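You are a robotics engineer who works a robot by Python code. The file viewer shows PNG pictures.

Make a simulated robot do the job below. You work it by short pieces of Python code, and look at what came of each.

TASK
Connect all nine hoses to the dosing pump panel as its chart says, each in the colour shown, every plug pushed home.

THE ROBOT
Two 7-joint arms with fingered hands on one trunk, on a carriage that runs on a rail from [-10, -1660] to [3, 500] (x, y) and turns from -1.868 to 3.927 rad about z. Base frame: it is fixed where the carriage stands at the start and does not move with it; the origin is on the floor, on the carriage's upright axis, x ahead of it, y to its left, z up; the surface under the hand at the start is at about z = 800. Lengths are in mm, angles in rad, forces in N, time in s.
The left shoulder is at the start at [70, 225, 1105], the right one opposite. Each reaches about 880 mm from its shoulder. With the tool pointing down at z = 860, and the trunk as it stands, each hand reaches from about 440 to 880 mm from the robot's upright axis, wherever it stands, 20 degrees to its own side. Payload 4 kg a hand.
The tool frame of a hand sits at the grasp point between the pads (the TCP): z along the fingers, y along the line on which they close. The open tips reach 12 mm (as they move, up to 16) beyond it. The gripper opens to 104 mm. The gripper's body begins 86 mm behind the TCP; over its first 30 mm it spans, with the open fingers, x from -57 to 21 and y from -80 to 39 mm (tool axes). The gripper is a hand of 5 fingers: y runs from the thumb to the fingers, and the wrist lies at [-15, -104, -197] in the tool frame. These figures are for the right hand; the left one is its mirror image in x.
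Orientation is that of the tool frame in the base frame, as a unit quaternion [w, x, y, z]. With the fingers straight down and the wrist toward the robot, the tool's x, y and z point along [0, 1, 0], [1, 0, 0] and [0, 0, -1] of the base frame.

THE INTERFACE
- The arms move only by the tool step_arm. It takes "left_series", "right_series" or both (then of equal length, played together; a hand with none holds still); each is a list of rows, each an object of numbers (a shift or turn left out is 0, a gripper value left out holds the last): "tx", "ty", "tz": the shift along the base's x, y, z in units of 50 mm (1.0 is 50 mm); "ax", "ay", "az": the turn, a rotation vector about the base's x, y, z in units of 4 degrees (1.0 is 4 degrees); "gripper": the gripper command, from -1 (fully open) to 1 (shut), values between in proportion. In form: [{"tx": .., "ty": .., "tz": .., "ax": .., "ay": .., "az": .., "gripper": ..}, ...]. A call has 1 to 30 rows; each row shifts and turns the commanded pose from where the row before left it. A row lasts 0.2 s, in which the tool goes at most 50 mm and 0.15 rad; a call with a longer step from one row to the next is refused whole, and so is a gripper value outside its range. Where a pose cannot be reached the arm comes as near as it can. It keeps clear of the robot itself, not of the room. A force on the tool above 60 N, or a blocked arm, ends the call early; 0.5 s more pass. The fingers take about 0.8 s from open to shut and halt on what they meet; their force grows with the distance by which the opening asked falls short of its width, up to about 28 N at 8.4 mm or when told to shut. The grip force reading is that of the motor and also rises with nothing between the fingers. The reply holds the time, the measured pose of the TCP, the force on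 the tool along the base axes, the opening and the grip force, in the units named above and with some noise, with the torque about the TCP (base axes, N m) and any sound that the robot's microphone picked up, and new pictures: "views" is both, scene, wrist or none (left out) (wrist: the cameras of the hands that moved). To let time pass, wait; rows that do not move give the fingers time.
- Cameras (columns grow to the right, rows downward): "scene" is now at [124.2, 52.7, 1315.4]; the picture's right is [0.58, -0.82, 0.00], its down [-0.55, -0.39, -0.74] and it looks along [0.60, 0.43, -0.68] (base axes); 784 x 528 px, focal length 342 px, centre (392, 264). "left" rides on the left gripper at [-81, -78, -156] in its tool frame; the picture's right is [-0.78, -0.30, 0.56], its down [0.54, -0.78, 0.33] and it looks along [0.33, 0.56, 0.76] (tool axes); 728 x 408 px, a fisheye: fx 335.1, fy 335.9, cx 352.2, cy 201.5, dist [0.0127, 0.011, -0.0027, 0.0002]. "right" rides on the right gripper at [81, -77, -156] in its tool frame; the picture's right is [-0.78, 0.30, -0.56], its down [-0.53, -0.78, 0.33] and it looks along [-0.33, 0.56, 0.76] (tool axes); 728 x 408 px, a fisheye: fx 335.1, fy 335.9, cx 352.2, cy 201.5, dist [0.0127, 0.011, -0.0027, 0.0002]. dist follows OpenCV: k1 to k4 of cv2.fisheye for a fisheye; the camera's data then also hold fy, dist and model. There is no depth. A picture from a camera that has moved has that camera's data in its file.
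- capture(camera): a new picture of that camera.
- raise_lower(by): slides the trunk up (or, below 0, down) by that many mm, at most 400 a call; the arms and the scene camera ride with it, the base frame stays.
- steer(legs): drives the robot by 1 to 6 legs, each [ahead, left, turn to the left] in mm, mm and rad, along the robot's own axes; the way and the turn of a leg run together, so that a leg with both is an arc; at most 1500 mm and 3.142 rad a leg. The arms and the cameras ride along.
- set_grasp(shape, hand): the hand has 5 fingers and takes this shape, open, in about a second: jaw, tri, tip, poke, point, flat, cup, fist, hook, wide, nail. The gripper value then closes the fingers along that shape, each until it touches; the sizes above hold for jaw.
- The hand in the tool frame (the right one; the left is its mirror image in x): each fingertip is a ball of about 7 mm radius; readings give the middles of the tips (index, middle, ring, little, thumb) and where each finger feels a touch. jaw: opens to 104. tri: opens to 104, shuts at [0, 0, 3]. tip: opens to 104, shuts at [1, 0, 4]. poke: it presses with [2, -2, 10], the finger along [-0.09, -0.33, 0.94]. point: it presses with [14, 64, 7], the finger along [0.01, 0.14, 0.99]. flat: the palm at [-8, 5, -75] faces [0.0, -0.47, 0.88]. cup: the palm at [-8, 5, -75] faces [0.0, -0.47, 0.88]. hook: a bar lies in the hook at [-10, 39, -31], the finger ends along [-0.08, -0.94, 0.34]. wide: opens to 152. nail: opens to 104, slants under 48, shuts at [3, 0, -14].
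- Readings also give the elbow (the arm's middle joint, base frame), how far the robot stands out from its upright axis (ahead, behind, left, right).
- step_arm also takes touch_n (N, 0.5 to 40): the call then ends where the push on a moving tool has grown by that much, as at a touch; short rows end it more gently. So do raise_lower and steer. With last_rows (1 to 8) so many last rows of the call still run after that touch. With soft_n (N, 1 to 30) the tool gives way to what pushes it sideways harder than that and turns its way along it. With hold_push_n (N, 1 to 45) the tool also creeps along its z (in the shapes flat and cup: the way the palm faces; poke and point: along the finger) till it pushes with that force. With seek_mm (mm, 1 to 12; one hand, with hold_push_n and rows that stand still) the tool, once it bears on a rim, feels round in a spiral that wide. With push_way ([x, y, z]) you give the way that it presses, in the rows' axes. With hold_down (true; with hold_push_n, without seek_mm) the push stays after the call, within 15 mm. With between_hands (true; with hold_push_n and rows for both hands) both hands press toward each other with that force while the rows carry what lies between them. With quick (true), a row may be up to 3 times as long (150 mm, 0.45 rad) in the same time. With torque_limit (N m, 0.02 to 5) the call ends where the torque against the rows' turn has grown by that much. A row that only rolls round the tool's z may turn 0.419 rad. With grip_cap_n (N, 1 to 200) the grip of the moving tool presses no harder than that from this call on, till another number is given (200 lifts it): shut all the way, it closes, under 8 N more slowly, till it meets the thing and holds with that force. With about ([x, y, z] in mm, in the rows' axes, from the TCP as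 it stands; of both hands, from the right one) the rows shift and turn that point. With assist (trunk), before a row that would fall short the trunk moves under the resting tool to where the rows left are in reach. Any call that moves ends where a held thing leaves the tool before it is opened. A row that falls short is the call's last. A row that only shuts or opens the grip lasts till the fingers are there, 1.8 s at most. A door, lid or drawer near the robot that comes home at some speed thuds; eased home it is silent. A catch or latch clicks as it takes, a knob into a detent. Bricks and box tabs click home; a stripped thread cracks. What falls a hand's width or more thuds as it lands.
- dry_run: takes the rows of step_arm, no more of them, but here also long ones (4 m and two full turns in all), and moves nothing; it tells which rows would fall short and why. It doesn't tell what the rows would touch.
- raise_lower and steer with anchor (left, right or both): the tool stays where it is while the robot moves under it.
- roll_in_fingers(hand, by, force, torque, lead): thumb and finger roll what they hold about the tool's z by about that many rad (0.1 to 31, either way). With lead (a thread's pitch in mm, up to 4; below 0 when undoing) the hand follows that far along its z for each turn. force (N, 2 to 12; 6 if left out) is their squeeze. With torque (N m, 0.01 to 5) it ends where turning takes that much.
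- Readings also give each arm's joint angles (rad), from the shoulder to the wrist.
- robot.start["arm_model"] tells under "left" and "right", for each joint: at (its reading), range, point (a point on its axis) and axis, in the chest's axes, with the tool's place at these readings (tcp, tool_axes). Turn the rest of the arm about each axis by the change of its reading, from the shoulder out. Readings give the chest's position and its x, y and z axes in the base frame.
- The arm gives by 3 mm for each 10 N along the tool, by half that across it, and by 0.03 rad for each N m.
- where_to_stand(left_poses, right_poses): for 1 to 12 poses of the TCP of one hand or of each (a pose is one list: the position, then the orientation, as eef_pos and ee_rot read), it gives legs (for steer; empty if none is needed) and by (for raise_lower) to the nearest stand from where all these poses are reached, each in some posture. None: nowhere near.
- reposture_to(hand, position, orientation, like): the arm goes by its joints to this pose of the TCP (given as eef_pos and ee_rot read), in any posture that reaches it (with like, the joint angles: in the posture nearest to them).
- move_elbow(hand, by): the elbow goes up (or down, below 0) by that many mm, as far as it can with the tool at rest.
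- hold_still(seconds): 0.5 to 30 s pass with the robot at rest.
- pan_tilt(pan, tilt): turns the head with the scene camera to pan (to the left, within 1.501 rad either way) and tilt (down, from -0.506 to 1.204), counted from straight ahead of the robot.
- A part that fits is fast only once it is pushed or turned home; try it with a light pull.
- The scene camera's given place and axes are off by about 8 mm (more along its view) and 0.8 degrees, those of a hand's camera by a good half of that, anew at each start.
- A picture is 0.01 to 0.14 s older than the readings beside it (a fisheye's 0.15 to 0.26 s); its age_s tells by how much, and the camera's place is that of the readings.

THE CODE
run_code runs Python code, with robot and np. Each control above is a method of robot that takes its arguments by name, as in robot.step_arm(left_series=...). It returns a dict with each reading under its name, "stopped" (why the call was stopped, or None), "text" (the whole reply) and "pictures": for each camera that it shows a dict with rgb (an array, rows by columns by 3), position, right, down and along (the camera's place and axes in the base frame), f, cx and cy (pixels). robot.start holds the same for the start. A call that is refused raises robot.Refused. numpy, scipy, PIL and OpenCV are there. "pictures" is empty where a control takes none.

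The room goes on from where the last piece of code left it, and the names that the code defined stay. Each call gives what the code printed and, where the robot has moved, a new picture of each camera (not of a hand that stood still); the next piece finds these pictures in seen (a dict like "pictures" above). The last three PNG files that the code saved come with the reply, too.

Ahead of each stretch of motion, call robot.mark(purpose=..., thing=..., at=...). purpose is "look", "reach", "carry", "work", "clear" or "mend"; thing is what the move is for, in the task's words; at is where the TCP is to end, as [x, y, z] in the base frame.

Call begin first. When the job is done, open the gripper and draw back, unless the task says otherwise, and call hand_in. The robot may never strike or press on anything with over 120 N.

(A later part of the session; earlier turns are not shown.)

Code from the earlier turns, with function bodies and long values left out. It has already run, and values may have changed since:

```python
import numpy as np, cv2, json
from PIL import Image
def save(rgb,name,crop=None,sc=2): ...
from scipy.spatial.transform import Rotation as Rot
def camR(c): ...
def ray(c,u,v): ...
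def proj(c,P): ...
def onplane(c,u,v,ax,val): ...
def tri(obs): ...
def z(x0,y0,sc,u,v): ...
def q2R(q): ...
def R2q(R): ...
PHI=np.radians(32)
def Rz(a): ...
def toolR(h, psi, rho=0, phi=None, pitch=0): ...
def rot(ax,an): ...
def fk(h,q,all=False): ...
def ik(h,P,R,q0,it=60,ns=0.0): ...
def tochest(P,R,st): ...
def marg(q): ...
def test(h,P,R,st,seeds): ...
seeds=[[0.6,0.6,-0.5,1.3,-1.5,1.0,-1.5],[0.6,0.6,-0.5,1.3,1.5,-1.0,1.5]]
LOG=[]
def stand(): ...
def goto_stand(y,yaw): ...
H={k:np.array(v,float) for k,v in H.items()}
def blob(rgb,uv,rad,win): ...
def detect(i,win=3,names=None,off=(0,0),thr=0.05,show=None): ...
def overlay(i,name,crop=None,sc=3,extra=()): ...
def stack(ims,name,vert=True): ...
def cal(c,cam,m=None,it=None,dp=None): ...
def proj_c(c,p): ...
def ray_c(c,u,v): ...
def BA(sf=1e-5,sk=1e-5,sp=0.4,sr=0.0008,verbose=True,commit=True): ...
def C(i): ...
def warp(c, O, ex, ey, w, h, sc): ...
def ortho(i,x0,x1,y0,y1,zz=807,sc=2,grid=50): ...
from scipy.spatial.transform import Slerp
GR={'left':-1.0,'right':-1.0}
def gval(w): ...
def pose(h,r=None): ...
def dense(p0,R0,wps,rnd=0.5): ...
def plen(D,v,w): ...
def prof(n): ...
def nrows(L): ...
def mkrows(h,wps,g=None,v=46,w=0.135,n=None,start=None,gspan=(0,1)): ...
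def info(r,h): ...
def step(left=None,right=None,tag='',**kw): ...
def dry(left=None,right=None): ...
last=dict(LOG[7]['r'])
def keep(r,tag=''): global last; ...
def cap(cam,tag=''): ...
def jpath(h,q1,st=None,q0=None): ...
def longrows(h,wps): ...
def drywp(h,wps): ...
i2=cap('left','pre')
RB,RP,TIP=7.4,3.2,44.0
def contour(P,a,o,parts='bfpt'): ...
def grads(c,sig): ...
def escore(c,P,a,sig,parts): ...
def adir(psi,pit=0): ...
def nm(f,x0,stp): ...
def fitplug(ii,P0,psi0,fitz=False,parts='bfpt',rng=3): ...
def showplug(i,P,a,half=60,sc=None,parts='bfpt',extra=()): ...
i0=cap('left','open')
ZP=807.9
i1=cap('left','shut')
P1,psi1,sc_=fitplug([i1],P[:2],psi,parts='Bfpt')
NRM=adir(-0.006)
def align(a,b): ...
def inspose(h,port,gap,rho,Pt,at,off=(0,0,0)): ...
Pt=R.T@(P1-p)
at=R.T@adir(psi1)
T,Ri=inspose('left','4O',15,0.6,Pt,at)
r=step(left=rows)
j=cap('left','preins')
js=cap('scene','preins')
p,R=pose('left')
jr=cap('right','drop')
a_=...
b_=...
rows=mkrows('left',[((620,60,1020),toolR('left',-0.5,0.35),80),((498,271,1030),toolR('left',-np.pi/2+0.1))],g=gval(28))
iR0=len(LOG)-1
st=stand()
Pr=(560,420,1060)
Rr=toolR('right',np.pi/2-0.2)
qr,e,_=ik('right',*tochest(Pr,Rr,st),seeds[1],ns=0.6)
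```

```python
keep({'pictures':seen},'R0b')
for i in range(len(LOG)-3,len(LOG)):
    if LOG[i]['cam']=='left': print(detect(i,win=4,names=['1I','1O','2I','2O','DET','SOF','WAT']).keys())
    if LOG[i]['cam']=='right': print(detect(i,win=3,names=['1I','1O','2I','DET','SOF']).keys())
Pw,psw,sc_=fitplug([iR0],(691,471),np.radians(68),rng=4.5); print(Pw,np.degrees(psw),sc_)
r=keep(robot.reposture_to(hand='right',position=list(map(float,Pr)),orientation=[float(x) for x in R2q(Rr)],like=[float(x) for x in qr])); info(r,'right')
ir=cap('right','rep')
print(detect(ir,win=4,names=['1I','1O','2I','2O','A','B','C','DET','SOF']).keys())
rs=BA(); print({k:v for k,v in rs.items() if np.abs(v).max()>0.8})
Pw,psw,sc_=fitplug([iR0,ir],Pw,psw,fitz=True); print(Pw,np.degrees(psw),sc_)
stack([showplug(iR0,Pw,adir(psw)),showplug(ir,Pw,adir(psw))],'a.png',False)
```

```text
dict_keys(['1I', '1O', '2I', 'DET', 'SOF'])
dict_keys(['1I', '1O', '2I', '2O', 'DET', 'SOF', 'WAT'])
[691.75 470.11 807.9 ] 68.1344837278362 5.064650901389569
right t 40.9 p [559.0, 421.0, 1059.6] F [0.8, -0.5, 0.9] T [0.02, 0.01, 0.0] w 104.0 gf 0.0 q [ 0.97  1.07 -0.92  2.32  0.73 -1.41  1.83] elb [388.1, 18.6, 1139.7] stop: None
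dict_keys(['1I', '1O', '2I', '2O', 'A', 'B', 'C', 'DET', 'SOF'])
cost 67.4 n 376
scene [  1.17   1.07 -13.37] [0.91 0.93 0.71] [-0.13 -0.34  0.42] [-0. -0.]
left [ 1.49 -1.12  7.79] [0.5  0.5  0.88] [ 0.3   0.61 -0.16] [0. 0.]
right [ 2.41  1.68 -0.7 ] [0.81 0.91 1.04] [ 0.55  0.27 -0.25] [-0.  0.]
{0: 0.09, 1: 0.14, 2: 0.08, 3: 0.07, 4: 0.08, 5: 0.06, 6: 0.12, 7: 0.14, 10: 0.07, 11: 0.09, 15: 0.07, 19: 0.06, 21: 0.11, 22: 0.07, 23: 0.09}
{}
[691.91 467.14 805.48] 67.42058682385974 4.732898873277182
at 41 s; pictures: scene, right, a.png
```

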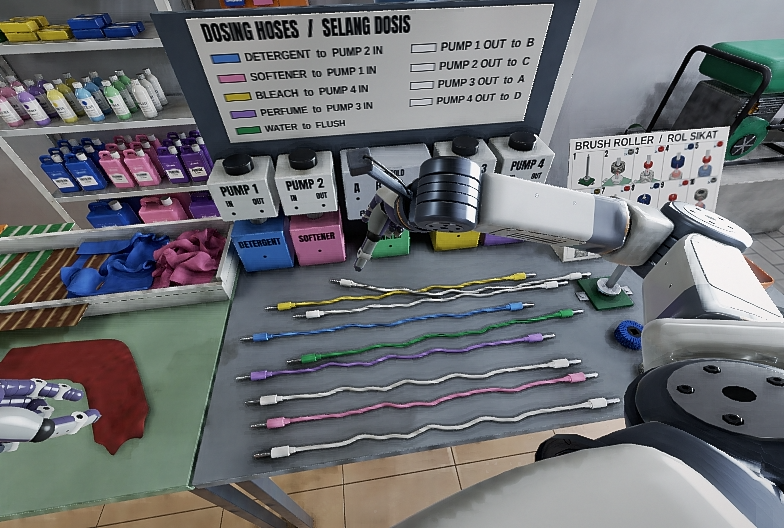

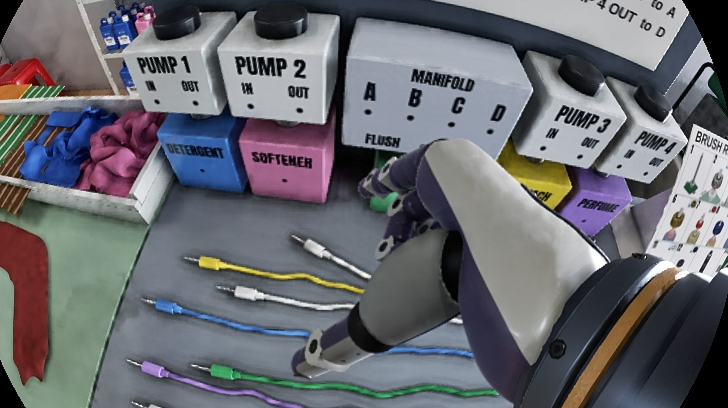

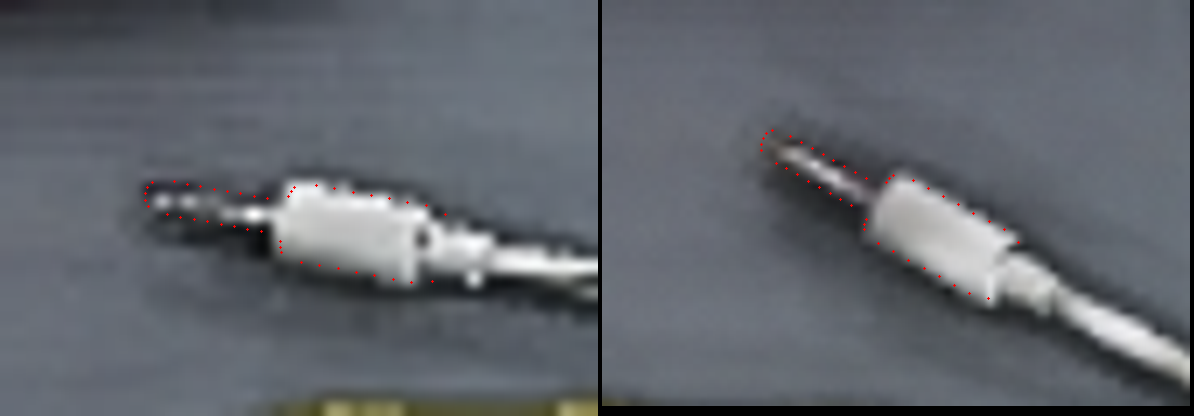

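```python
def pregrasp(h,P,psi,via=(),w=26,hh=32,tag='pre',**kw):
    Rg=toolR(h,psi); T=np.array([P[0],P[1],ZP+4+hh])-adir(psi)*3
    rows=mkrows(h,list(via)+[(T+[0,0,45],Rg,45),(T,Rg)],g=gval(w),gspan=(0,0.6),**kw)
    t=dry(**{h:rows})['text'].split('\n')[0]
    if 'every row' not in t: print(t); return None
    step(**{h:rows}); return cap(h,tag)
ip=pregrasp('right',(690.5,468.5),np.radians(67.5))
print(detect(ip,win=5,names=['2I','2O','A','DET','SOF']).keys())
Pw,psw,sc_=fitplug([ip],Pw[:2],psw); print(Pw,np.degrees(psw),sc_,last['right_fingertips'])
Image.fromarray(showplug(ip,Pw,adir(psw))).save('a.png')
```

```text
right t 43.7 p [689.2, 465.9, 844.9] F [0.1, -0.6, 1.4] T [0.02, 0.02, 0.0] w 27.3 gf 0.0 q [ 0.77  0.7  -1.1   1.61  0.24 -1.05  1.96] elb [399.3, 118.2, 1040.9] stop: None
    ["right joints allow a turn about the tool's z of: [2.443, -6.283]"]
dict_keys(['DET', 'SOF'])
[691.54 467.76 807.9 ] 65.2160406999916 4.201135808287575 [[1.4, 20.3, 4.4], [-8.7, -2.6, -47.6], [-24.8, -7.4, -54.7], [-35.9, -8.0, -61.9], [0.3, -21.2, 3.9]]
at 44 s; pictures: scene, right, a.png
```

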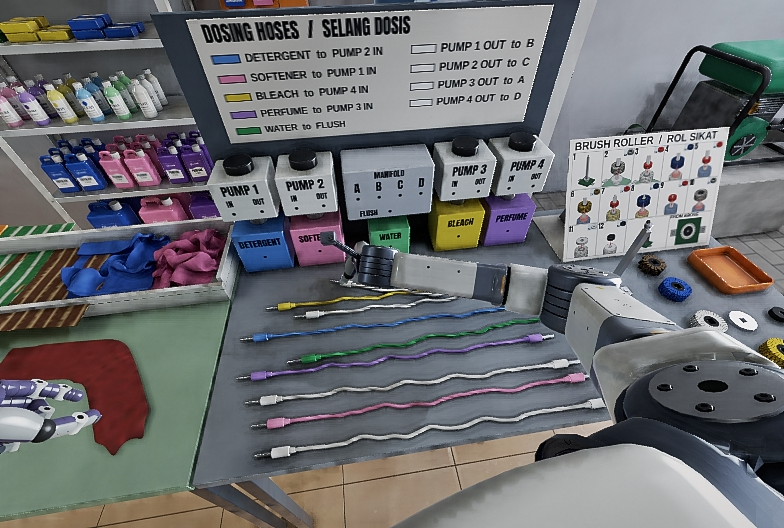

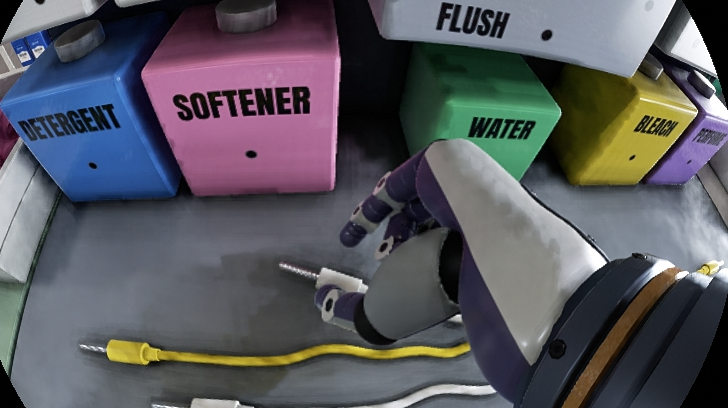

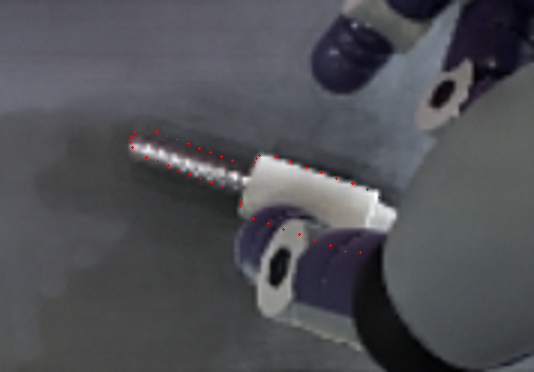

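```python
h='right'; psw=np.radians(66.8); Pw=np.array([691.3,468,ZP]); Rg=toolR(h,psw); T=Pw-adir(psw)*3; T[2]=815
r=step(right=mkrows(h,[(T,Rg)],v=16))
r=step(right=[dict(tz=-0.03)]*8,touch_n=3)
i0=cap(h,'open'); print(last['right_fingertips'])
r=step(right=[dict(gripper=1.0)]+[{}]*2,grip_cap_n=7,hold_push_n=3,push_way=[0,0,-1])
print(last['right_fingertips'],last.get('right_touch'))
i1=cap(h,'shut')
P0_,ps0,sc_=fitplug([i0],Pw[:2],psw); print(P0_,np.degrees(ps0),sc_)
P1,psi1,sc_=fitplug([i1],Pw[:2],psw,parts='Bfpt'); print(P1,np.degrees(psi1),sc_)
p,R=pose(h); print('in tool',R.T@(P1-p),R.T@adir(psi1))
stack([showplug(i0,P0_,adir(ps0)),showplug(i1,P1,adir(psi1))],'a.png',False)
```

```text
right t 44.9 p [692.3, 464.4, 814.8] F [-0.7, 0.6, 0.2] T [-0.01, 0.02, -0.03] w 27.6 gf 0.0 q [ 0.73  0.67 -1.1   1.54  0.2  -1.    1.97] elb [391.3, 126.4, 1028.4] stop: None
    ["right joints allow a turn about the tool's z of: [2.269, -6.283]"]
right t 46.5 p [690.7, 464.5, 811.6] F [0.4, 0.7, 1.2] T [0.04, 0.0, 0.0] w 27.8 gf 0.0 q [ 0.72  0.66 -1.1   1.53  0.19 -0.99  1.97] elb [391.2, 124.1, 1022.3] stop: stopped in row 5 (right hand): the force on the tool changed by as much as was asked; the commanded pose now lies on the row's line, as far along as the tool got
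    ['right_touch: [-, -, -, -, [-5.3, -23.3, 11.2]]', "right joints allow a turn about the tool's z of: [2.269, -6.283]", "stopped in row 5 (right hand): the force on the tool changed by as much as was asked; the commanded pose now lies on the row's line, as far along as the tool got"]
[[1.4, 20.3, 4.4], [-8.7, -2.6, -47.6], [-24.8, -7.4, -54.7], [-35.9, -8.0, -61.9], [1.4, -21.3, 4.2]]
right t 48.0 p [690.5, 463.9, 811.6] F [0.5, -1.2, 2.5] T [0.02, 0.05, 0.01] w 10.5 gf 7.0 q [ 0.72  0.67 -1.1   1.53  0.19 -0.99  1.97] elb [390.7, 124.1, 1026.4] stop: None
    ['left_mean force: [-0.09, 0.11, 0.24]', 'right_mean force: [-0.76, 0.32, 2.53]', 'right_touch: [[0.7, 5.8, 4.0], -, -, -, [-1.2, -9.7, 6.5]]', "right joints allow a turn about the tool's z of: [2.269, -6.283]"]
[[1.1, 10.5, 4.1], [-9.2, -2.9, -50.9], [-24.7, -7.4, -59.5], [-36.5, -7.8, -65.9], [1.1, -13.9, 2.9]] [[0.7, 5.8, 4.0], None, None, None, [-1.2, -9.7, 6.5]]
[691.81 468.17 807.9 ] 66.7356983241364 4.274793467681399
[690.75 466.97 807.9 ] 63.65618403994377 4.3203080948563395
in tool [ 0.53 -0.97  4.69] [0.85 0.05 0.53]
at 48 s; pictures: scene, right, a.png
```

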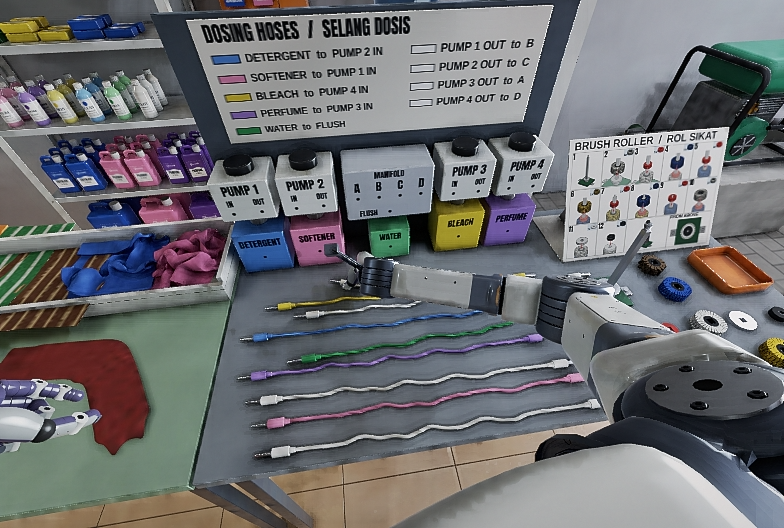

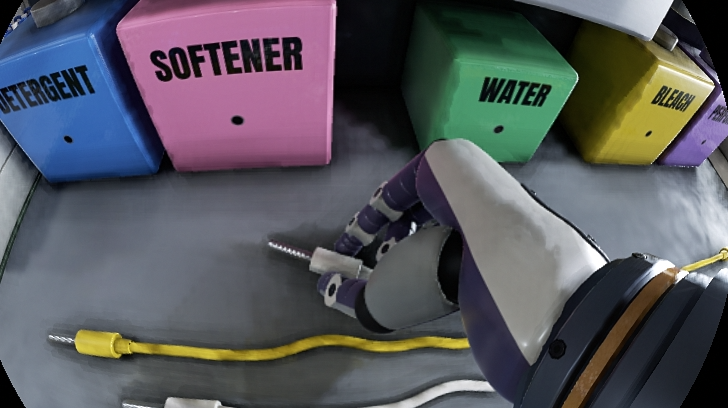

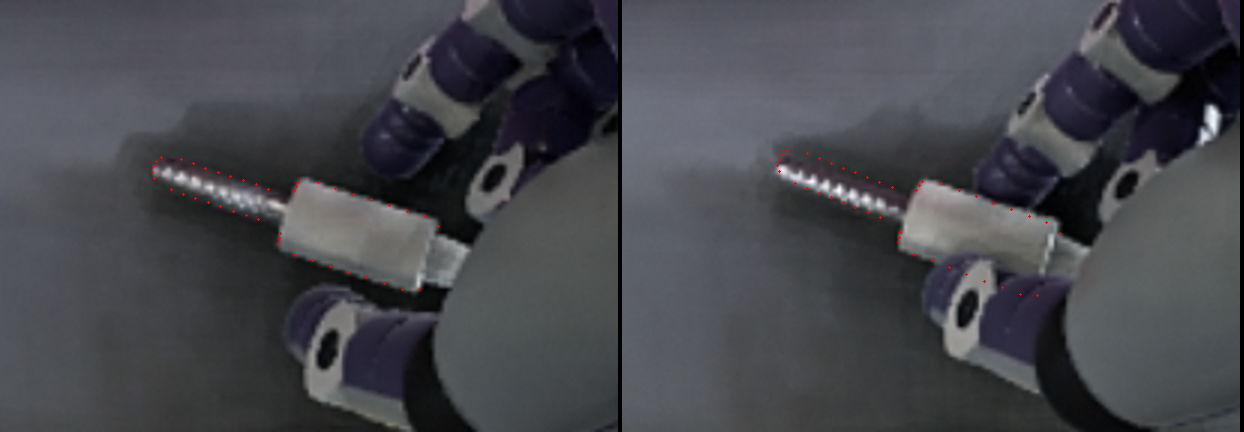

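```python
robot.mark(purpose="carry",thing="white hose plug to manifold port A",at=[755,419,998])
def zoom(i,box=None,sc=5):
    box=box or ((250,205,400,320) if LOG[i]['cam']=='right' else (305,205,455,320))
    return np.array(Image.fromarray(np.asarray(LOG[i]['c']['rgb']).astype(np.uint8)).crop(box).resize(((box[2]-box[0])*sc,(box[3]-box[1])*sc),Image.BICUBIC))
def tips(h,r): print('  tips',r[h+'_fingertips'][0],r[h+'_fingertips'][4],'touch',r.get(h+'_touch'),'w',r[h+'_gripper_width'],'gf',r[h+'_finger_force'],'Fm',r.get(h+'_mean force'),'T',r[h+'_wrist_torque'])
r=step(right=[dict(tz=0.1),dict(tz=0.2),dict(tz=0.2),dict(tz=0.1)]); tips(h,r); ia=cap(h,'lift'); isa=cap('scene','lift')
r=keep(robot.hold_still(seconds=1.5)); tips(h,r); ib=cap(h,'lift2')
p,R=pose(h); Pt=np.array([0.5,-1,4.7]); at=np.array([np.cos(PHI),0,np.sin(PHI)])
stack([np.hstack([zoom(i1),zoom(ia)]),np.hstack([zoom(ib),cv2.resize(showplug(isa,p+R@Pt,R@at),(750,575))])],'a.png')
```

```text
right t 49.8 p [692.0, 464.6, 841.5] F [-0.1, 0.3, -0.6] T [0.0, 0.01, 0.0] w 9.2 gf 3.0 q [ 0.75  0.68 -1.07  1.59  0.24 -1.05  1.94] elb [394.3, 114.9, 1031.7] stop: None
    ['right_touch: [[-0.4, 5.1, 4.8], -, -, -, [0.1, -7.8, 5.5]]', "right joints allow a turn about the tool's z of: [2.269, -6.283]"]
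  tips [1.1, 12.3, 4.0] [0.4, -13.6, 2.3] touch [[-0.4, 5.1, 4.8], None, None, None, [0.1, -7.8, 5.5]] w 9.2 gf 3.0 Fm None T [0.0, 0.01, 0.0]
  tips [1.1, 12.3, 4.0] [0.8, -14.3, 3.2] touch [[0.2, 7.2, 5.0], None, None, None, [0.1, -7.9, 4.9]] w 9.1 gf 3.0 Fm [-0.2, -0.14, -0.29] T [-0.01, -0.03, 0.0]
at 51 s; pictures: scene, right, a.png
```

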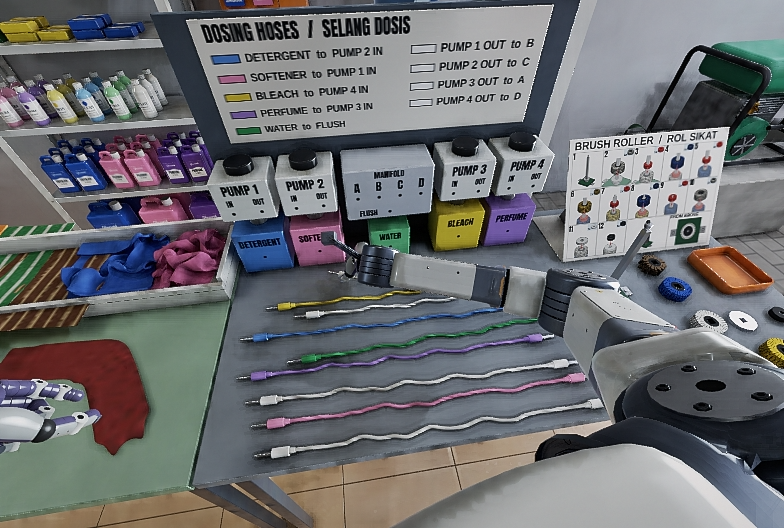

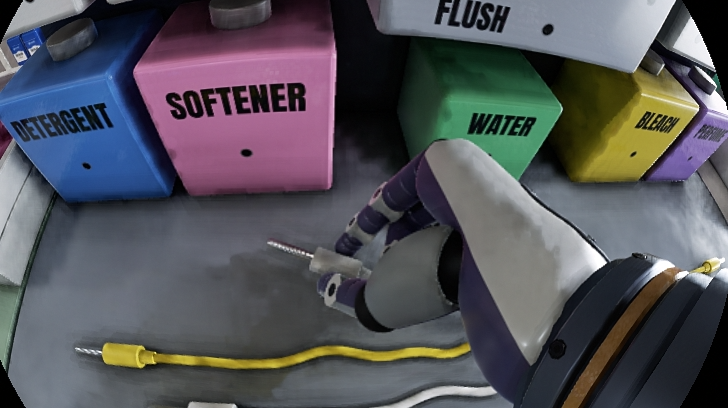

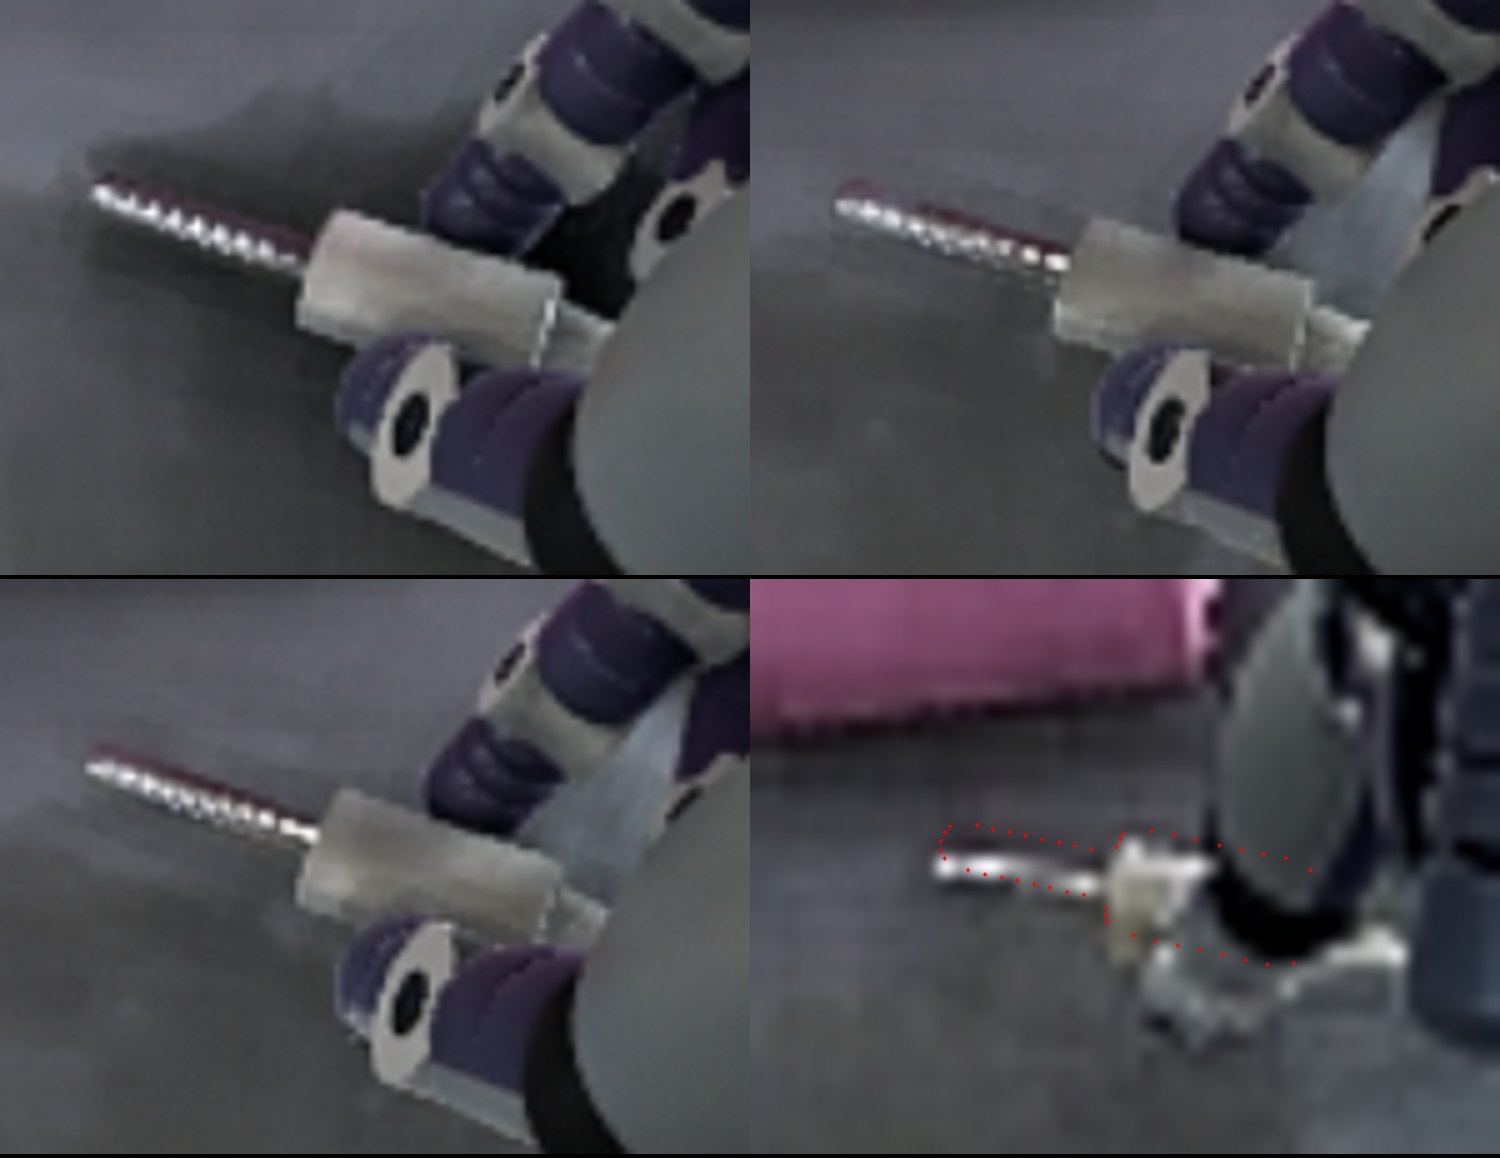

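```python
r=step(right=[dict(gripper=1.0),{},{}],grip_cap_n=12); tips(h,r); ic=cap(h,'sq')
r=keep(robot.hold_still(seconds=1.0)); tips(h,r); id_=cap(h,'sq2')
stack([zoom(ic),zoom(id_)],'a.png',False)
```

```text
right t 52.1 p [692.1, 464.5, 841.4] F [-0.1, 0.2, -0.1] T [0.04, 0.02, 0.01] w 8.8 gf 5.6 q [ 0.75  0.68 -1.07  1.59  0.24 -1.05  1.94] elb [394.3, 114.9, 1031.7] stop: None
    ['left_mean force: [0.19, -0.19, 0.29]', 'right_mean force: [-0.02, -0.25, -0.4]', 'right_touch: [[0.4, 7.2, 5.2], -, -, -, [0.2, -7.9, 5.0]]', "right joints allow a turn about the tool's z of: [2.269, -6.283]"]
  tips [1.1, 12.3, 4.0] [1.6, -13.1, 2.9] touch [[0.4, 7.2, 5.2], None, None, None, [0.2, -7.9, 5.0]] w 8.8 gf 5.6 Fm [-0.02, -0.25, -0.4] T [0.04, 0.02, 0.01]
  tips [1.1, 12.3, 4.0] [1.6, -13.1, 2.9] touch [[0.3, 7.7, 4.6], None, None, None, [0.0, -8.3, 4.7]] w 8.8 gf 5.8 Fm [0.04, 0.43, -0.36] T [-0.02, 0.01, -0.01]
at 53 s; pictures: scene, a.png
```

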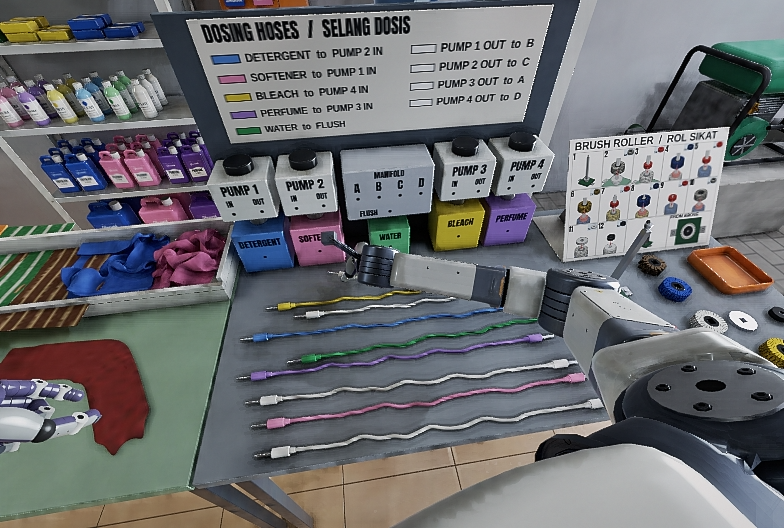

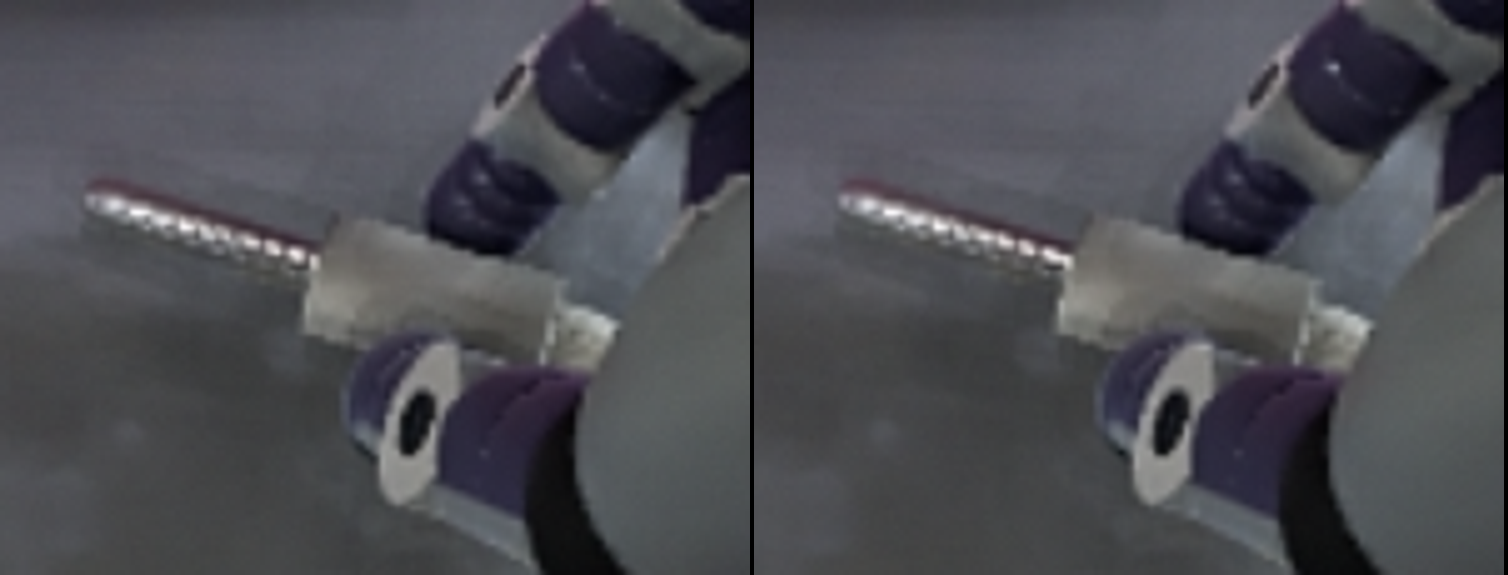

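```python
Pt=np.array([0.5,-0.3,4.9])
T,Ri=inspose(h,'A',15,0.5,Pt,at); p,R=pose(h)
Rm=Slerp([0,1],Rot.from_matrix([R,Ri]))(0.55).as_matrix()
r=step(right=mkrows(h,[((680,440,935),Rm)],v=25,w=0.1)); tips(h,r); ia=cap(h,'mid'); isa=cap('scene','mid')
p,R=pose(h)
stack([zoom(ia),cv2.resize(showplug(isa,p+R@Pt,R@at),(750,575))],'a.png',False)
```

```text
right t 55.5 p [680.6, 440.2, 934.2] F [-0.4, 0.1, -0.9] T [0.03, -0.03, 0.04] w 9.1 gf 5.6 q [ 0.77  0.61 -0.84  1.77  0.31 -1.65  2.39] elb [401.7, 142.1, 1031.7] stop: None
    ['right_touch: [[0.9, 5.8, 5.1], -, -, -, [0.8, -8.4, 4.9]]', "right joints allow a turn about the tool's z of: [1.047, -6.283]"]
  tips [2.6, 11.7, 3.9] [1.6, -13.1, 2.9] touch [[0.9, 5.8, 5.1], None, None, None, [0.8, -8.4, 4.9]] w 9.1 gf 5.6 Fm None T [0.03, -0.03, 0.04]
at 56 s; pictures: scene, right, a.png
```

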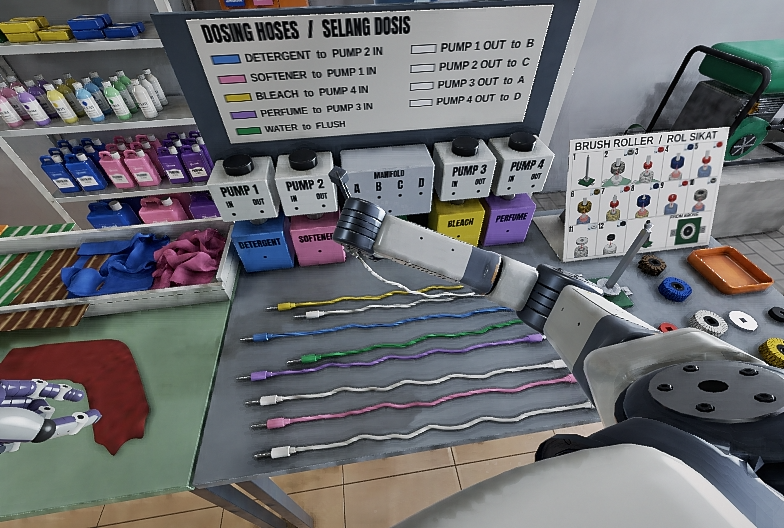

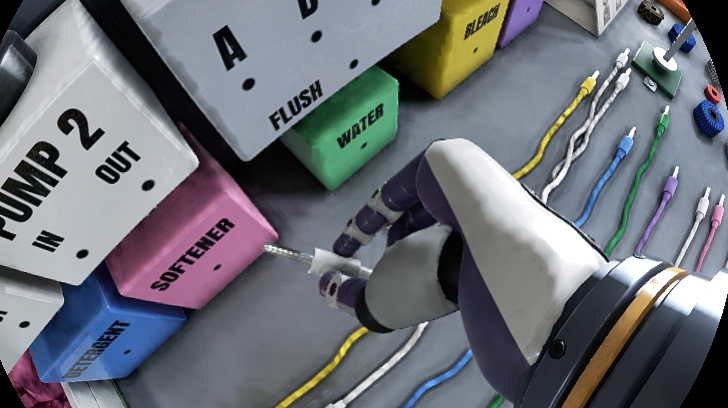

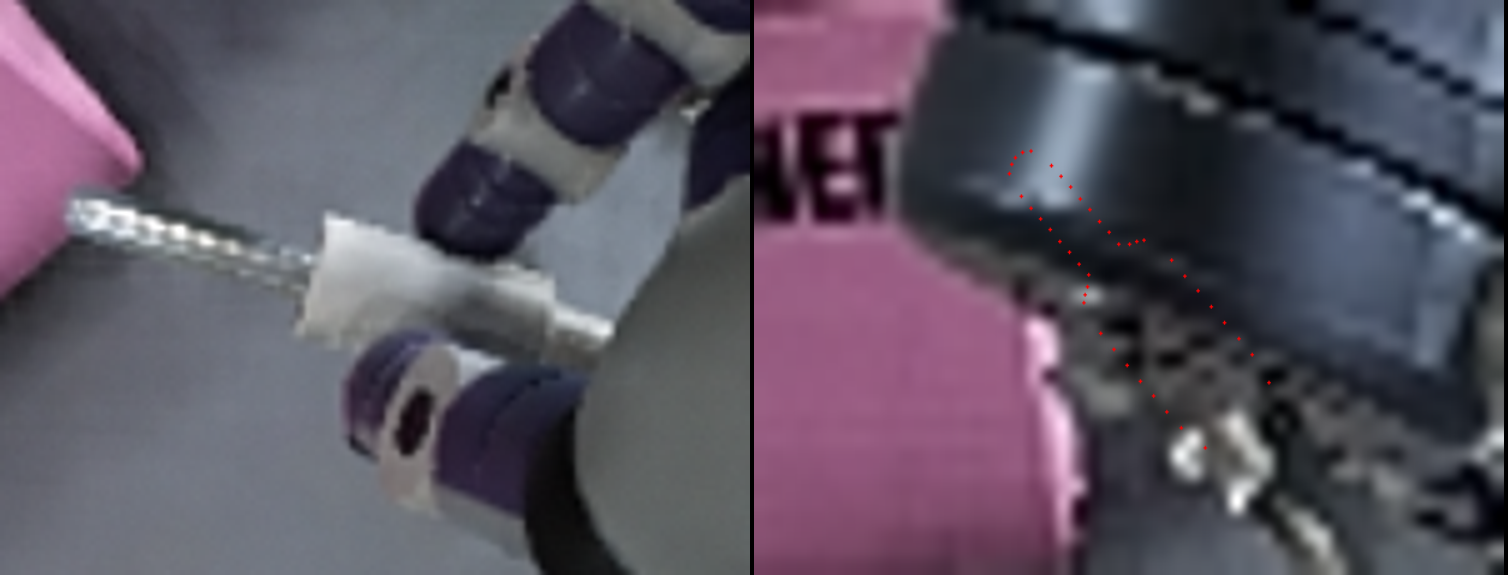

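```python
ila=cap('left','mid')
print(detect(ia,win=5,names=['2I','2O','A','B','F','WAT','DET','SOF','BLE','1O']).keys())
def fit6(ii,P0,a0,parts='Bfpt',prior=None,sig=0.8,starts=((0,0),)):
    cs=[C(i) for i in ii]; ps0=np.degrees(np.arctan2(a0[1],a0[0])); pi0=np.degrees(np.arcsin(a0[2]))
    if isinstance(parts,str): parts=[parts]*len(cs)
    def f(x,sg):
        a=adir(*np.radians(x[3:])); v=-sum(escore(c,x[:3],a,sg,pp) for c,pp in zip(cs,parts))
        return v+(prior(x[:3],a) if prior else 0)
    best=None
    for dps,dpi in starts:
        x,_=nm(lambda x:f(x,1.3),np.r_[P0,ps0+dps,pi0+dpi],[1,1,1,2,3]); x,v=nm(lambda x:f(x,sig),x,[.5,.5,.5,1,2]); print('   ',x,round(v,3))
        if best is None or v<best[1]: best=(x,v)
    x=best[0]; return x[:3],adir(*np.radians(x[3:]))
Pp,ap=p+R@Pt,R@at
print(Pp,ap)
stack([showplug(ia,Pp,ap,60),showplug(ila,Pp,ap,70)],'a.png',False)
```

```text
dict_keys(['2I', '2O', 'A', 'B', 'F', 'WAT', 'DET', 'SOF', 'BLE', '1O'])
[682.79 443.02 930.79] [0.87 0.49 0.08]
at 57 s; pictures: a.png
```

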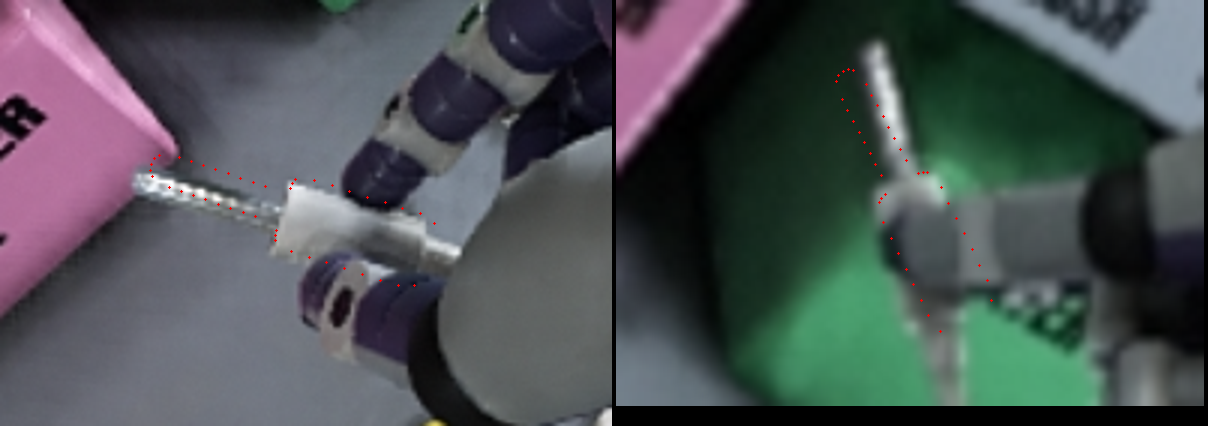

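```python
print(detect(ila,win=4,names=['2I','2O','1O','1I','DET','SOF','F','A']).keys())
rs=BA(); print({k:v for k,v in rs.items() if np.abs(v).max()>0.8})
Pf,af=fit6([ia,ila],Pp,ap,parts=['bfpt','fpt'],starts=((8,8),(4,12),(10,4)))
def inhand(h,P,a,r=None):
    p,R=pose(h,r); Pt=R.T@(P-p); at=R.T@a; sg=1 if h=='right' else -1
    print('in hand Pt',Pt,'phi %.1f yaw %.1f'%(np.degrees(np.arctan2(at[2],sg*at[0])),np.degrees(np.arcsin(at[1])))); return Pt,at
inhand(h,Pf,af)
stack([showplug(ia,Pf,af,60),showplug(ila,Pf,af,70)],'a.png',False)
```

```text
dict_keys(['2I', '2O', '1O', '1I', 'DET', 'SOF', 'A'])
cost 88.9 n 414
scene [  1.28   1.27 -13.09] [0.87 0.9  0.67] [-0.09 -0.33  0.43] [-0. -0.]
left [ 1.66 -1.2   7.66] [0.46 0.47 0.82] [ 0.33  0.6  -0.14] [0. 0.]
right [2.87 2.04 0.08] [0.47 0.52 0.87] [ 0.56  0.26 -0.21] [-0.  0.]
{0: 0.09, 1: 0.14, 2: 0.1, 3: 0.07, 4: 0.09, 5: 0.07, 6: 0.12, 7: 0.15, 10: 0.09, 11: 0.1, 15: 0.1, 19: 0.06, 21: 0.13, 22: 0.03, 23: 0.08, 24: 0.1, 32: 0.13, 34: 0.06}
{}
    [682.17 444.48 929.97  32.28  21.28] -9.02
    [682.18 444.48 930.19  32.28  20.96] -9.02
    [682.23 444.48 929.89  32.34  21.51] -9.02
in hand Pt [-0.07 -1.53  6.1 ] phi 16.3 yaw -7.2
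at 57 s; pictures: a.png
```

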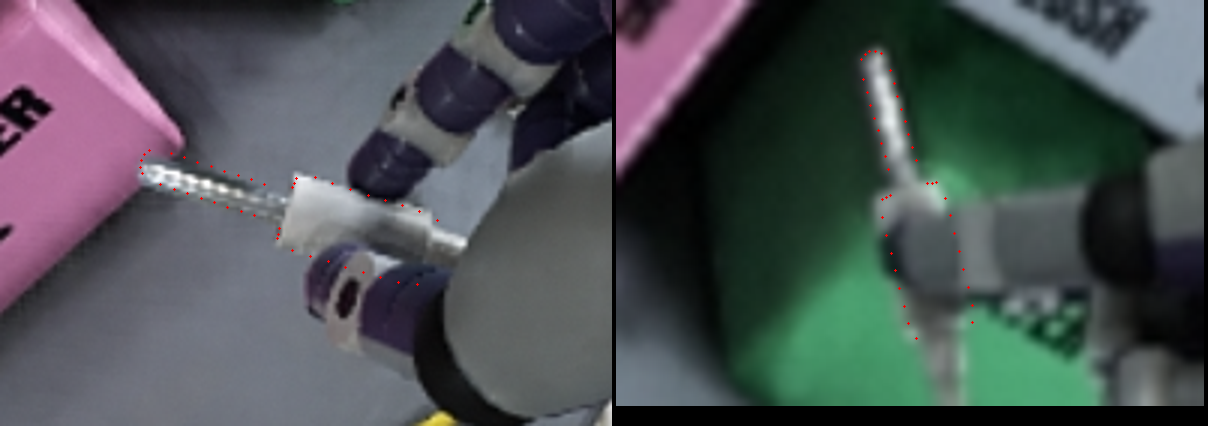

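```python
Pt,at=inhand(h,Pf,af)
T,Ri=inspose(h,'A',18,0.5,Pt,at); print(T)
rows=mkrows(h,[(T,Ri)],v=20,w=0.08)
for x in rows: x['gripper']=1.0
print(dry(right=rows)['text'].split('\n')[0])
r=step(right=rows,grip_cap_n=19); tips(h,r); ia=cap(h,'preins'); ila=cap('left','preins')
p,R=pose(h); Pp,ap=p+R@Pt,R@at
stack([showplug(ia,Pp,ap,70,extra=[H['A']]),showplug(ila,Pp,ap,70,extra=[H['A']])],'a.png',False)
```

```text
in hand Pt [-0.07 -1.53  6.1 ] phi 16.3 yaw -7.2
[707.56 413.4  998.98]
every row is in reach
right t 58.9 p [694.0, 425.1, 970.3] F [-0.2, -0.5, -0.3] T [0.03, 0.0, -0.04] w 0.2 gf 5.3 q [ 0.91  0.5  -0.72  1.58  0.48 -1.93  2.48] elb [431.0, 186.3, 1051.4] stop: stopped in row 8 (right hand): the held thing left the tool; the commanded pose is now the measured one
    ["right joints allow a turn about the tool's z of: [0.698, -6.283]", 'stopped in row 8 (right hand): the held thing left the tool; the commanded pose is now the measured one']
  tips [0.6, 6.5, 4.8] [-0.2, -8.7, 3.4] touch None w 0.2 gf 5.3 Fm None T [0.03, 0.0, -0.04]
at 59 s; pictures: scene, right, a.png
```

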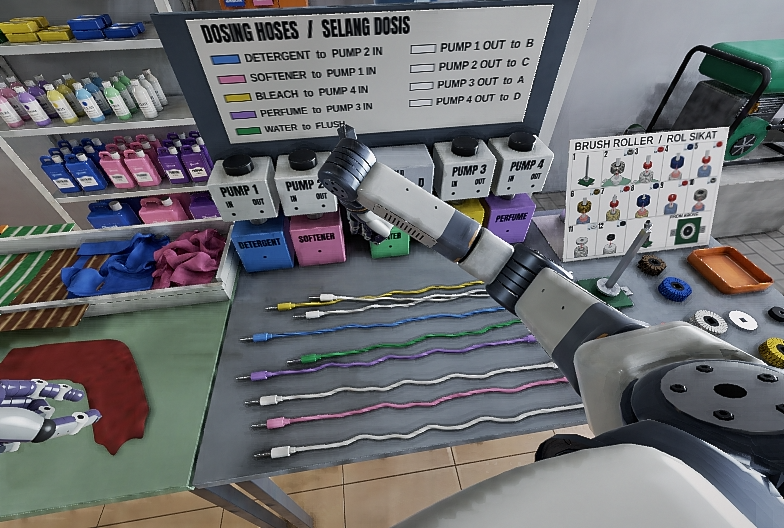

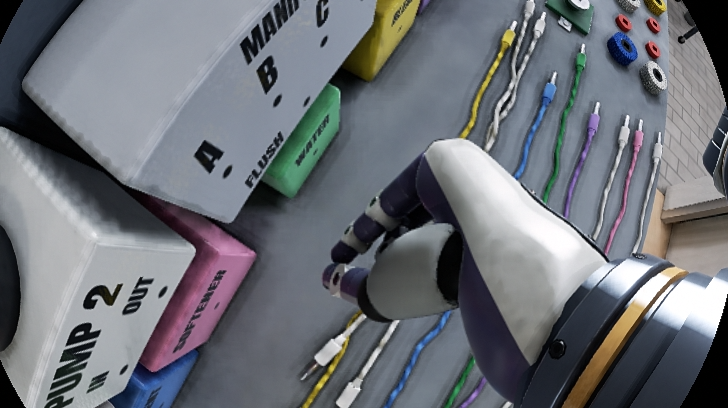

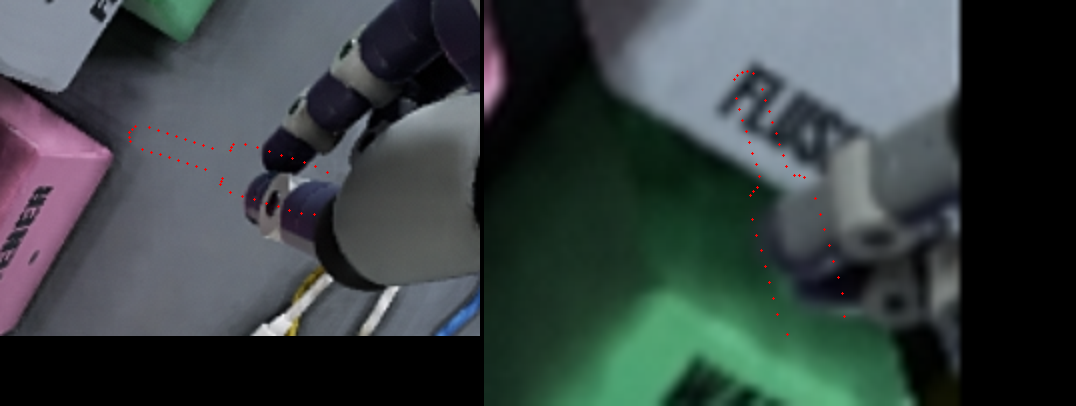

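```python
isa=cap('scene','drop2')
print(detect(ia,win=5,names=['2I','2O','A','B','F','WAT','SOF','BLE']).keys())
stack([ortho(ia,560,720,400,640,808,4,20),ortho(ila,560,720,400,640,808,4,20)],'a.png')
stack([ortho(isa,480,780,-160,760,807,1.6),ortho(ia,480,780,-160,250,807,2)],'b.png')
save(LOG[0]['c']['rgb'],'c.png',(480,30,740,200),4)
```

```text
dict_keys(['2I', '2O', 'A', 'B', 'F', 'SOF', 'BLE'])
at 59 s; pictures: a.png, b.png, c.png
```

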